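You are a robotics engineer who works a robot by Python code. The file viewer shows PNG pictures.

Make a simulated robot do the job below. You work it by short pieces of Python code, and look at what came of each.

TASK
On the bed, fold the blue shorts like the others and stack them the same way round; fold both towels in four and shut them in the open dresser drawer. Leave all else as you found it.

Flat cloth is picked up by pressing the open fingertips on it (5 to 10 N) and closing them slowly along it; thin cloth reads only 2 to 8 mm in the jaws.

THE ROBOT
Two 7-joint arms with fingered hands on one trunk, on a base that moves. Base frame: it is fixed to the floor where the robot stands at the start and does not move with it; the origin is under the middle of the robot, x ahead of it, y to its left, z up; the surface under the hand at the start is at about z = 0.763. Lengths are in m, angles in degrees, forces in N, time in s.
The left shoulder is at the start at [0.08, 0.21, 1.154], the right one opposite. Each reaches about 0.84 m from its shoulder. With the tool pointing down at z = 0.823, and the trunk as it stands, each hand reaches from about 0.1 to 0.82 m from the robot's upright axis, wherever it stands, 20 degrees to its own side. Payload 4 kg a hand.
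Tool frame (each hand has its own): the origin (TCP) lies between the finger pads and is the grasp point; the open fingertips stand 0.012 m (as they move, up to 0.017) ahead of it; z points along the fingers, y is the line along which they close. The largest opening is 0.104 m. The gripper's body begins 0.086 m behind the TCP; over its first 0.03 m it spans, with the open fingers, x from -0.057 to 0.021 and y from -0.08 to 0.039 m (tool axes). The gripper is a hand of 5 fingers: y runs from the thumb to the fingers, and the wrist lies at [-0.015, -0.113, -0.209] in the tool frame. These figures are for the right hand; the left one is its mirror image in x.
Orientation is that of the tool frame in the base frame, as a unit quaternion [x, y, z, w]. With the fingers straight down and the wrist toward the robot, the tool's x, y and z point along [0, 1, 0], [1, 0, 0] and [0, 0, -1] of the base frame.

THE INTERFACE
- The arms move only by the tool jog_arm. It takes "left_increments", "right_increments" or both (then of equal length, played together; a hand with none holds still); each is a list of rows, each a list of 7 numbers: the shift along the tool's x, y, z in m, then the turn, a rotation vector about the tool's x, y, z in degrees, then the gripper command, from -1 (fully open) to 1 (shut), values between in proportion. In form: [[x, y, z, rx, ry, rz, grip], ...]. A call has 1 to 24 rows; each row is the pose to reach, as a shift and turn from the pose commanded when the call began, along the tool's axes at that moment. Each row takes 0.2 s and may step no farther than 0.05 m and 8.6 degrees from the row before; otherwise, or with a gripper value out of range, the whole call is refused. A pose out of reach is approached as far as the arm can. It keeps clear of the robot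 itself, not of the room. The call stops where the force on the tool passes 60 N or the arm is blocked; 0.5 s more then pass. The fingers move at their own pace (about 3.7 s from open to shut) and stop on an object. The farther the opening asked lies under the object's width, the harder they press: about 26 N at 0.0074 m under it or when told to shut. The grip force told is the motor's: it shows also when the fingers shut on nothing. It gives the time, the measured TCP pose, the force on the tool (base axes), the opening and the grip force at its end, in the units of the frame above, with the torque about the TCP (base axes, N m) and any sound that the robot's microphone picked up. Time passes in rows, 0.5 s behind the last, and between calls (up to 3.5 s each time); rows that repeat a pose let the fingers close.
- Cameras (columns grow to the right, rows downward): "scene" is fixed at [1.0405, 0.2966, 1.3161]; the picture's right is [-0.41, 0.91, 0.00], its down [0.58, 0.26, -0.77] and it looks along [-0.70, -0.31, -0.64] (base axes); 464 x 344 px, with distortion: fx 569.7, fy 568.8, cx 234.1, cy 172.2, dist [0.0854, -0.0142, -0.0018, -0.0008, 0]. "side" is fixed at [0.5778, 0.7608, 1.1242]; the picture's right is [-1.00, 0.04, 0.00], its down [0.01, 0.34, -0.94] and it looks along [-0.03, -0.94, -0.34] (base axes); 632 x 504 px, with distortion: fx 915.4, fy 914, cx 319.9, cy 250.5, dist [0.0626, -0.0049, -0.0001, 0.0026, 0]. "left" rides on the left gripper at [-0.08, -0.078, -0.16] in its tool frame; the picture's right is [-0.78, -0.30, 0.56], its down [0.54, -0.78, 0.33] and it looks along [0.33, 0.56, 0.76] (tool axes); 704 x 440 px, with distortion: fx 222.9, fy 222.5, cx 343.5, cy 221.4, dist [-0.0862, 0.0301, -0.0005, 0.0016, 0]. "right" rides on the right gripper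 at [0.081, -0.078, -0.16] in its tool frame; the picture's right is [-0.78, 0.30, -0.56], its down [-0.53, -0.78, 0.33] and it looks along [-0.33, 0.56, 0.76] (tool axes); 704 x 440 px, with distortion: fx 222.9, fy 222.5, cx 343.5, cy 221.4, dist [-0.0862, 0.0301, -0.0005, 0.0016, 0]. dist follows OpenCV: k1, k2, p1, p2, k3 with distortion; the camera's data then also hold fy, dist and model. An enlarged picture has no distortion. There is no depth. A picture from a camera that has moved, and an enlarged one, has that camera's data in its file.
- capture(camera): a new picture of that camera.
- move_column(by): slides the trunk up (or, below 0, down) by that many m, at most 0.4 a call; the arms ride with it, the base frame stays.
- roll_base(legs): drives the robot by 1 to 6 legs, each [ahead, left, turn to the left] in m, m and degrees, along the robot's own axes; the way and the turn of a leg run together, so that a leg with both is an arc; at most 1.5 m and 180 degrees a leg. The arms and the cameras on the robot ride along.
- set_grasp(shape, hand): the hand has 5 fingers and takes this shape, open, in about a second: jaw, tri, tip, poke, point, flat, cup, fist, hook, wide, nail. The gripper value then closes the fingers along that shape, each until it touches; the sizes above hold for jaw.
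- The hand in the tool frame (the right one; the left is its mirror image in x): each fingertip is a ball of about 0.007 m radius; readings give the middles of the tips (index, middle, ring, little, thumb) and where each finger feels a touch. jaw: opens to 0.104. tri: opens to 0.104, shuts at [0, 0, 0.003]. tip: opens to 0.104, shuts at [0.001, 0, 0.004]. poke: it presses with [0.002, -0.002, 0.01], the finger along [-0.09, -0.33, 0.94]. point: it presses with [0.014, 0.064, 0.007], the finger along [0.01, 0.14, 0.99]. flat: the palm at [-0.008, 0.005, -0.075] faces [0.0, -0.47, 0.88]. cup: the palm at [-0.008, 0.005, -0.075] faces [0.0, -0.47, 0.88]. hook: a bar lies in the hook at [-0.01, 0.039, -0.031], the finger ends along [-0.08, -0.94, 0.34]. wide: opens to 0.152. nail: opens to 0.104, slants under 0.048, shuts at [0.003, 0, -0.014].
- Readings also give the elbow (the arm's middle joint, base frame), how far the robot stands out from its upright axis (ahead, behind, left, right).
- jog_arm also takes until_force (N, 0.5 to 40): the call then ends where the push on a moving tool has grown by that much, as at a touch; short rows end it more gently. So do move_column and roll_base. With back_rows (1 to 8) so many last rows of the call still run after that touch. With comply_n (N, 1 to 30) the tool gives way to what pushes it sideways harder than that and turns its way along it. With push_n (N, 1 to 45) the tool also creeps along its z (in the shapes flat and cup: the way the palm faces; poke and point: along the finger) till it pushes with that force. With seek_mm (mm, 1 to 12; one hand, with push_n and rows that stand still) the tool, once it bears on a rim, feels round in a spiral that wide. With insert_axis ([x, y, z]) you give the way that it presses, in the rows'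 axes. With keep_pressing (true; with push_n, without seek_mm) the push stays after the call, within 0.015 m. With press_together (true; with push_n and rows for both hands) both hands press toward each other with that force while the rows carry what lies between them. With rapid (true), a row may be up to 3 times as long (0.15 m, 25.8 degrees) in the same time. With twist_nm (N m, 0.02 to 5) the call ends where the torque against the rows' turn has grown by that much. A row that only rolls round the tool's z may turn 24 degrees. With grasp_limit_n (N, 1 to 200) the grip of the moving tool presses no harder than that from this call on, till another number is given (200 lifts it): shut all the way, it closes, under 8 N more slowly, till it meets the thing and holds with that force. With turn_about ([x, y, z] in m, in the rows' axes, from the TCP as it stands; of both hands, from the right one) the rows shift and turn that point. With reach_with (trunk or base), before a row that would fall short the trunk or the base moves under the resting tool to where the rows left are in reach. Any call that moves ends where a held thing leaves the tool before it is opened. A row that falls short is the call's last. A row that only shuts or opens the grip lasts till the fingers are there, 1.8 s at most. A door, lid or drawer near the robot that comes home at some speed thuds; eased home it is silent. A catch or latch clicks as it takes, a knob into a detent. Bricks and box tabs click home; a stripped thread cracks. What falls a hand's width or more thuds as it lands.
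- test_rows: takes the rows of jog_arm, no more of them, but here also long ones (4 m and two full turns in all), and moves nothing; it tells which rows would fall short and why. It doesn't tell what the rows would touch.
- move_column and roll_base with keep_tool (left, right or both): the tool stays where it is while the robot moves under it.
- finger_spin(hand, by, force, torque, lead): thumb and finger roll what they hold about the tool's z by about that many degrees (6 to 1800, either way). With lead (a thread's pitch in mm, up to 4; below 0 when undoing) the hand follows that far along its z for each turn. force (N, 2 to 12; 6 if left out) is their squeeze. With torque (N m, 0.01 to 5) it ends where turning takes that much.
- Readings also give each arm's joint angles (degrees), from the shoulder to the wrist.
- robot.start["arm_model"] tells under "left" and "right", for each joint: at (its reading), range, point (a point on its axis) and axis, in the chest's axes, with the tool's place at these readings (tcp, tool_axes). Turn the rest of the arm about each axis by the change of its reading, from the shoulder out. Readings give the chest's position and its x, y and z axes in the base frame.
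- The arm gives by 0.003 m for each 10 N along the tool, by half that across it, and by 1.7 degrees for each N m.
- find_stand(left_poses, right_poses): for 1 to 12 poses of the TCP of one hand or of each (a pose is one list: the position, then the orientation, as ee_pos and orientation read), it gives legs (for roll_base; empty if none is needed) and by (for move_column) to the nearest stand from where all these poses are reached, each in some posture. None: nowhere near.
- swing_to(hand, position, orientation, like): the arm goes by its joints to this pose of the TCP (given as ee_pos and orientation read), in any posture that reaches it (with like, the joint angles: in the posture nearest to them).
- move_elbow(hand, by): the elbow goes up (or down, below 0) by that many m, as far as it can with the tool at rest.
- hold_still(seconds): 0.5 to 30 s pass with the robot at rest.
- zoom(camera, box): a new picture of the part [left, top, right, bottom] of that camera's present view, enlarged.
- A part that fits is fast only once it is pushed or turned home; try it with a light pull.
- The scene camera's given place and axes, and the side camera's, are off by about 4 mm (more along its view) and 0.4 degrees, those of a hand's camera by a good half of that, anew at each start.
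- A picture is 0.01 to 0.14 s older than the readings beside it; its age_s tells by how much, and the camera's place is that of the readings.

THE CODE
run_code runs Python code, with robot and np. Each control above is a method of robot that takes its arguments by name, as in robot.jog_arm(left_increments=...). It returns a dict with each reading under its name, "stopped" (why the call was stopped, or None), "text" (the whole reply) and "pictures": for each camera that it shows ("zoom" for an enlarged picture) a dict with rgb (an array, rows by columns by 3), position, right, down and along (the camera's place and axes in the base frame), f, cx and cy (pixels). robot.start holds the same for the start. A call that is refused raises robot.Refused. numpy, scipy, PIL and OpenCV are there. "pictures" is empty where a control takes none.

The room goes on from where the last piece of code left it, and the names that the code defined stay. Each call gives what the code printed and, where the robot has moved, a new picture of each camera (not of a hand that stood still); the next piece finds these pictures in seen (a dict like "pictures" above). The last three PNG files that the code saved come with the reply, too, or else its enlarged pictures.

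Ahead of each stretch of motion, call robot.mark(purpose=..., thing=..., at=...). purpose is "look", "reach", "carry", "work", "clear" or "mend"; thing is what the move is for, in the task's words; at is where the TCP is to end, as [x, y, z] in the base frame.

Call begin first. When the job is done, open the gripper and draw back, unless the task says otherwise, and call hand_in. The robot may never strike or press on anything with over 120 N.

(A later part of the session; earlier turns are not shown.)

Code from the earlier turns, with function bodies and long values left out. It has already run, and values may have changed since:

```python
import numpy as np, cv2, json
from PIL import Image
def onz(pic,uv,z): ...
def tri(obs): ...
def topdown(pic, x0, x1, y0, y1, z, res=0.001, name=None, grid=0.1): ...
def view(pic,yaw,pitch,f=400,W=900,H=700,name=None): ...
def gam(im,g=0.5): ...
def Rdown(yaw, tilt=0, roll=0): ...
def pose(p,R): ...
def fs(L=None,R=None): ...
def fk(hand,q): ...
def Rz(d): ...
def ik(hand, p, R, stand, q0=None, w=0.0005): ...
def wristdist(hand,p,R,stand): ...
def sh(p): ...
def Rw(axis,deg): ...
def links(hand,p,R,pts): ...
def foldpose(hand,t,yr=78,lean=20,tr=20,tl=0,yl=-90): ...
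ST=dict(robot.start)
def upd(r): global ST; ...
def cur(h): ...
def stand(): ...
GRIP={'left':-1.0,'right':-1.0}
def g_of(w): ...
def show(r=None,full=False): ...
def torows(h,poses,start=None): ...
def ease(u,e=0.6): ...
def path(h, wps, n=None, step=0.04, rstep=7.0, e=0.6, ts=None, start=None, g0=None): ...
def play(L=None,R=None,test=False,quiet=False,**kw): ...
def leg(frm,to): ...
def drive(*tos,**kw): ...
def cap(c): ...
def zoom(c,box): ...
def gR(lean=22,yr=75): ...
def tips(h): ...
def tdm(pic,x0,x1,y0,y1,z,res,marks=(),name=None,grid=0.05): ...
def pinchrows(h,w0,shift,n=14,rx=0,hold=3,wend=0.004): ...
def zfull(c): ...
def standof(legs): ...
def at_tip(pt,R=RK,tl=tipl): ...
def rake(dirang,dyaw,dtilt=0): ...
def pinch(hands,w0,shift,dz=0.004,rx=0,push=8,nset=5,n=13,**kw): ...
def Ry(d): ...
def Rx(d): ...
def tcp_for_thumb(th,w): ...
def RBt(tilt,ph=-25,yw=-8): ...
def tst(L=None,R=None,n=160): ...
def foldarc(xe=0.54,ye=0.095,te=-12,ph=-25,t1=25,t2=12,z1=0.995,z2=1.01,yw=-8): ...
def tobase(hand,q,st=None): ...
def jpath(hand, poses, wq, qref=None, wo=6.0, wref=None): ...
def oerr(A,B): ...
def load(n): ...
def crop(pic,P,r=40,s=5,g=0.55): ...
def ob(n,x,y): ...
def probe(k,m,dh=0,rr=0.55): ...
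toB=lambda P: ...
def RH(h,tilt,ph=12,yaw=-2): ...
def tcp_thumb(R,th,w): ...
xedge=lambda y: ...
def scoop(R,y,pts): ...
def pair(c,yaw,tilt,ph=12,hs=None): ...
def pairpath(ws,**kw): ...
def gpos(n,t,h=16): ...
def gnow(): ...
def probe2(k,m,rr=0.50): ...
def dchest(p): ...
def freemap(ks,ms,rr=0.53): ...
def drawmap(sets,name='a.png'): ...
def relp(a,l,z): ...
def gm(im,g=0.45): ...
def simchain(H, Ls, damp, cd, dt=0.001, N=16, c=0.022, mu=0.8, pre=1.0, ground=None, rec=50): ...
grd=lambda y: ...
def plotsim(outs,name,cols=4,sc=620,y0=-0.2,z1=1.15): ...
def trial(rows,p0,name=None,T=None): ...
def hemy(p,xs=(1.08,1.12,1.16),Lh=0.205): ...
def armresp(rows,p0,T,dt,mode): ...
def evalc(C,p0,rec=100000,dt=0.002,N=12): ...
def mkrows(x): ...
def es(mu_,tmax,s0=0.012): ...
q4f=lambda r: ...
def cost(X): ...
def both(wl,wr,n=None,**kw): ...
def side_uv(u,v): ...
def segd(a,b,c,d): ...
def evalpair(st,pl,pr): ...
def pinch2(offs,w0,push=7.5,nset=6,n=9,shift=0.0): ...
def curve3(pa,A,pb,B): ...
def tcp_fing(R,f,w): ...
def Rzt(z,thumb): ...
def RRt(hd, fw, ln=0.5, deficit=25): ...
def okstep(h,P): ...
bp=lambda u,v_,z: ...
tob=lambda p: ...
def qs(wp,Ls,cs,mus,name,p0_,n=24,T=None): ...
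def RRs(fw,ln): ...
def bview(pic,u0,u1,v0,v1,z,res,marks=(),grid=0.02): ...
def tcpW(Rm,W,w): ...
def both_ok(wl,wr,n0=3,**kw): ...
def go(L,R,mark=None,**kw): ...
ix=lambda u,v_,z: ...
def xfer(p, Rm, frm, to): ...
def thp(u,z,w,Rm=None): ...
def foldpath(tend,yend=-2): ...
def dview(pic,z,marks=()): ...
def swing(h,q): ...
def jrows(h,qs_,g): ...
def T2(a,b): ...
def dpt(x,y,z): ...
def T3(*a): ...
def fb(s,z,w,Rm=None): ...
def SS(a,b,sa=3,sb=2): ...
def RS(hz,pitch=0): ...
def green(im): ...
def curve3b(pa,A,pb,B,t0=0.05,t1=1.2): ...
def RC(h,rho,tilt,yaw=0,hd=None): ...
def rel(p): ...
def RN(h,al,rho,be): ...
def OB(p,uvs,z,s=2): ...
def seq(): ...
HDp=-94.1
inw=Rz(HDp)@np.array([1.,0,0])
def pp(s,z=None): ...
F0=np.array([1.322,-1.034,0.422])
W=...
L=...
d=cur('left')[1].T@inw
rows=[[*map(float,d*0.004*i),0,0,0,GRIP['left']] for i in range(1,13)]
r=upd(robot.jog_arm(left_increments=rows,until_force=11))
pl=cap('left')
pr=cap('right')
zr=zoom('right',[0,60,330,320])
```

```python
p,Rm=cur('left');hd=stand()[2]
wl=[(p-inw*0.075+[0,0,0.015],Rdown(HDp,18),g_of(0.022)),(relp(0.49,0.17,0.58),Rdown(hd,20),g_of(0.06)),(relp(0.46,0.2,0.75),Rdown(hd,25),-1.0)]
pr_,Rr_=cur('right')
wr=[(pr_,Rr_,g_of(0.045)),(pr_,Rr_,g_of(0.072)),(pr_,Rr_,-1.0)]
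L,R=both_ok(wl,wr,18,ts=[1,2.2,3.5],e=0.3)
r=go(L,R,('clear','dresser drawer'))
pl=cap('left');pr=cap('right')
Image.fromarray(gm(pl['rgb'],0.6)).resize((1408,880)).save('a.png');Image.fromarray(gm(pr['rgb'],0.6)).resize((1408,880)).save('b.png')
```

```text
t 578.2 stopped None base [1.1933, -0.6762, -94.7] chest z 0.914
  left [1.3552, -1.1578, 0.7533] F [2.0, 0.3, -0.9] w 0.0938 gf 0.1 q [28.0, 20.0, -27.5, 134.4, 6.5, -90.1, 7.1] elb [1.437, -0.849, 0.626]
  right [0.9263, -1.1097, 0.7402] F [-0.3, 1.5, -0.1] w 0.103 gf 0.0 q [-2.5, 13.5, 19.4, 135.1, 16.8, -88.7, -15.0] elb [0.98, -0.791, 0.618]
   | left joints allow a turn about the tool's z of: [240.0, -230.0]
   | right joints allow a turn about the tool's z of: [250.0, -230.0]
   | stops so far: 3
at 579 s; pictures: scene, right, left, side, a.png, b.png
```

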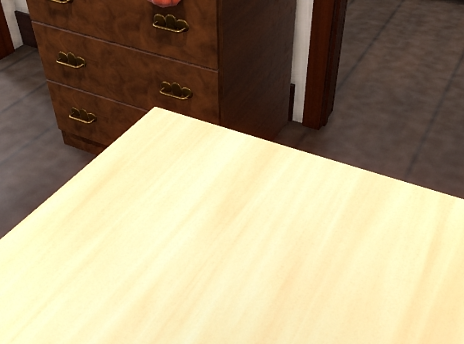

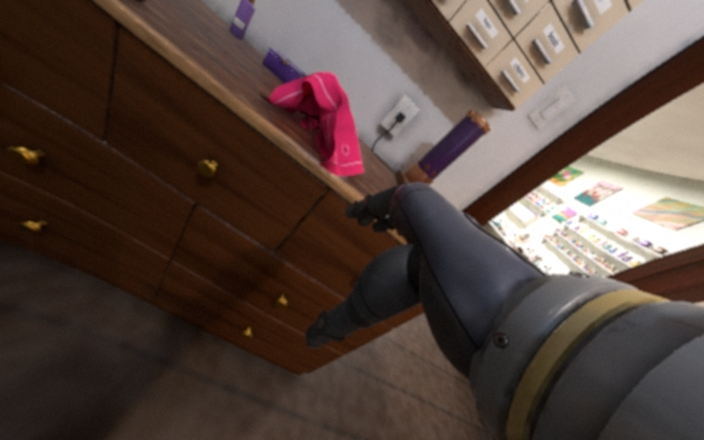

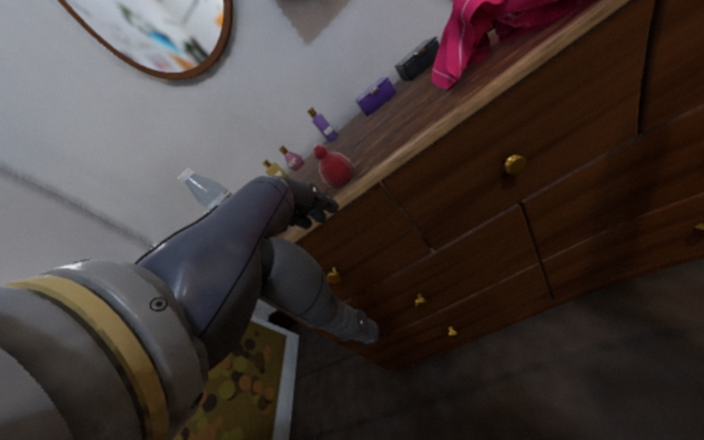

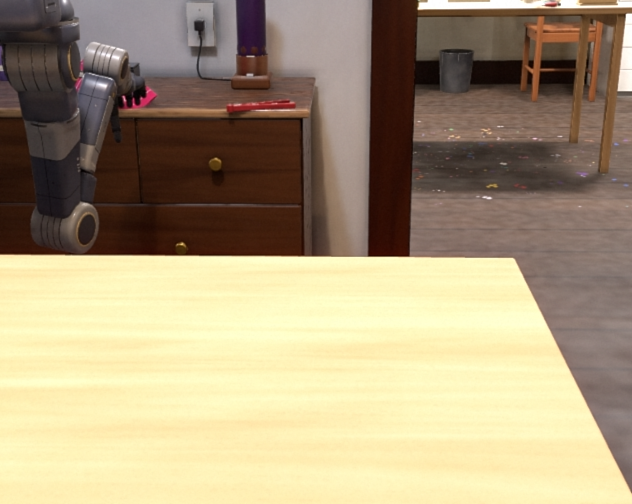

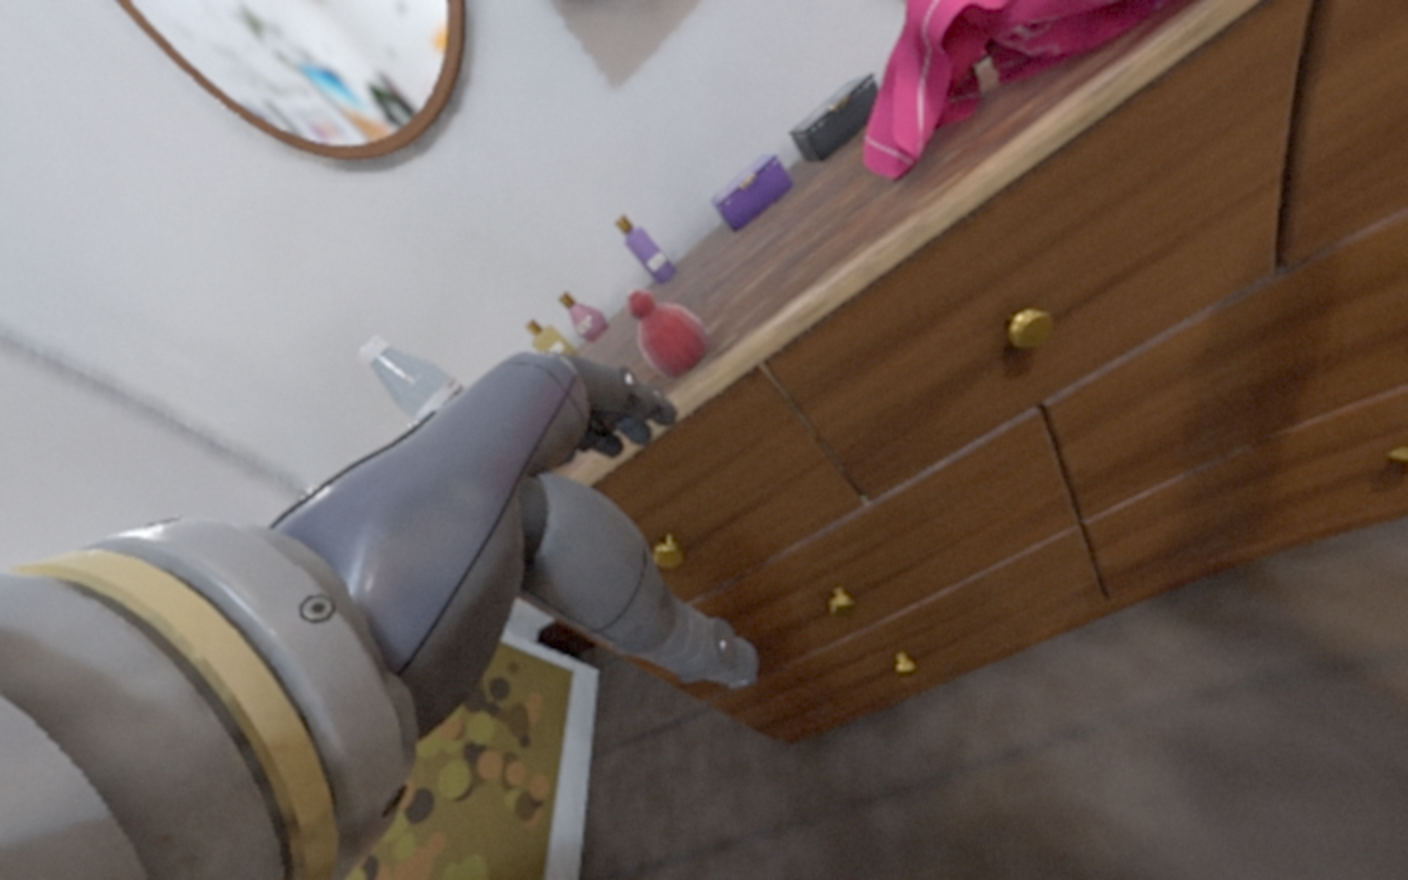

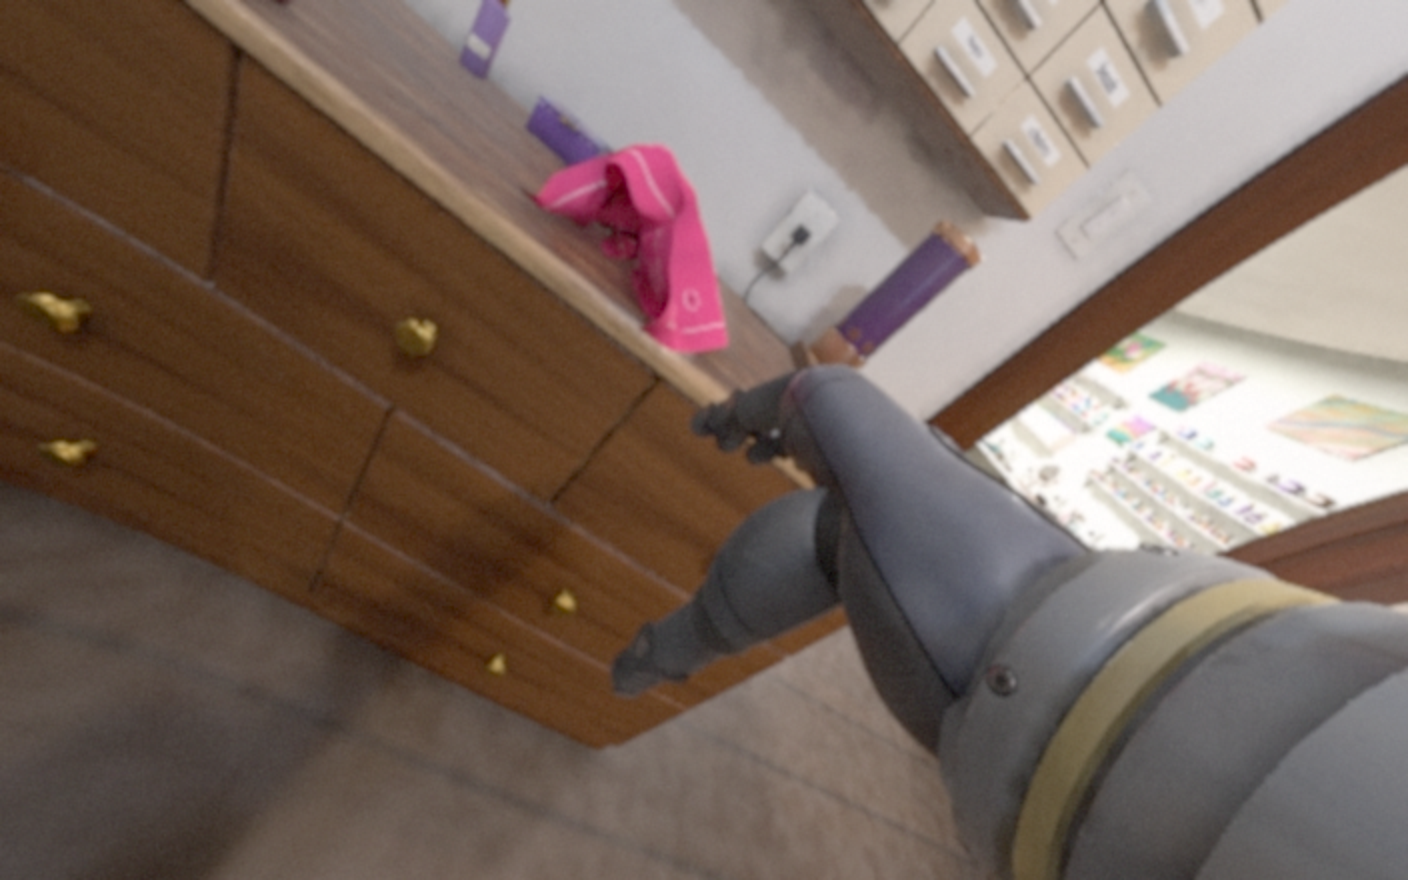

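Request:
hand_in()

```text
Handed in.
```

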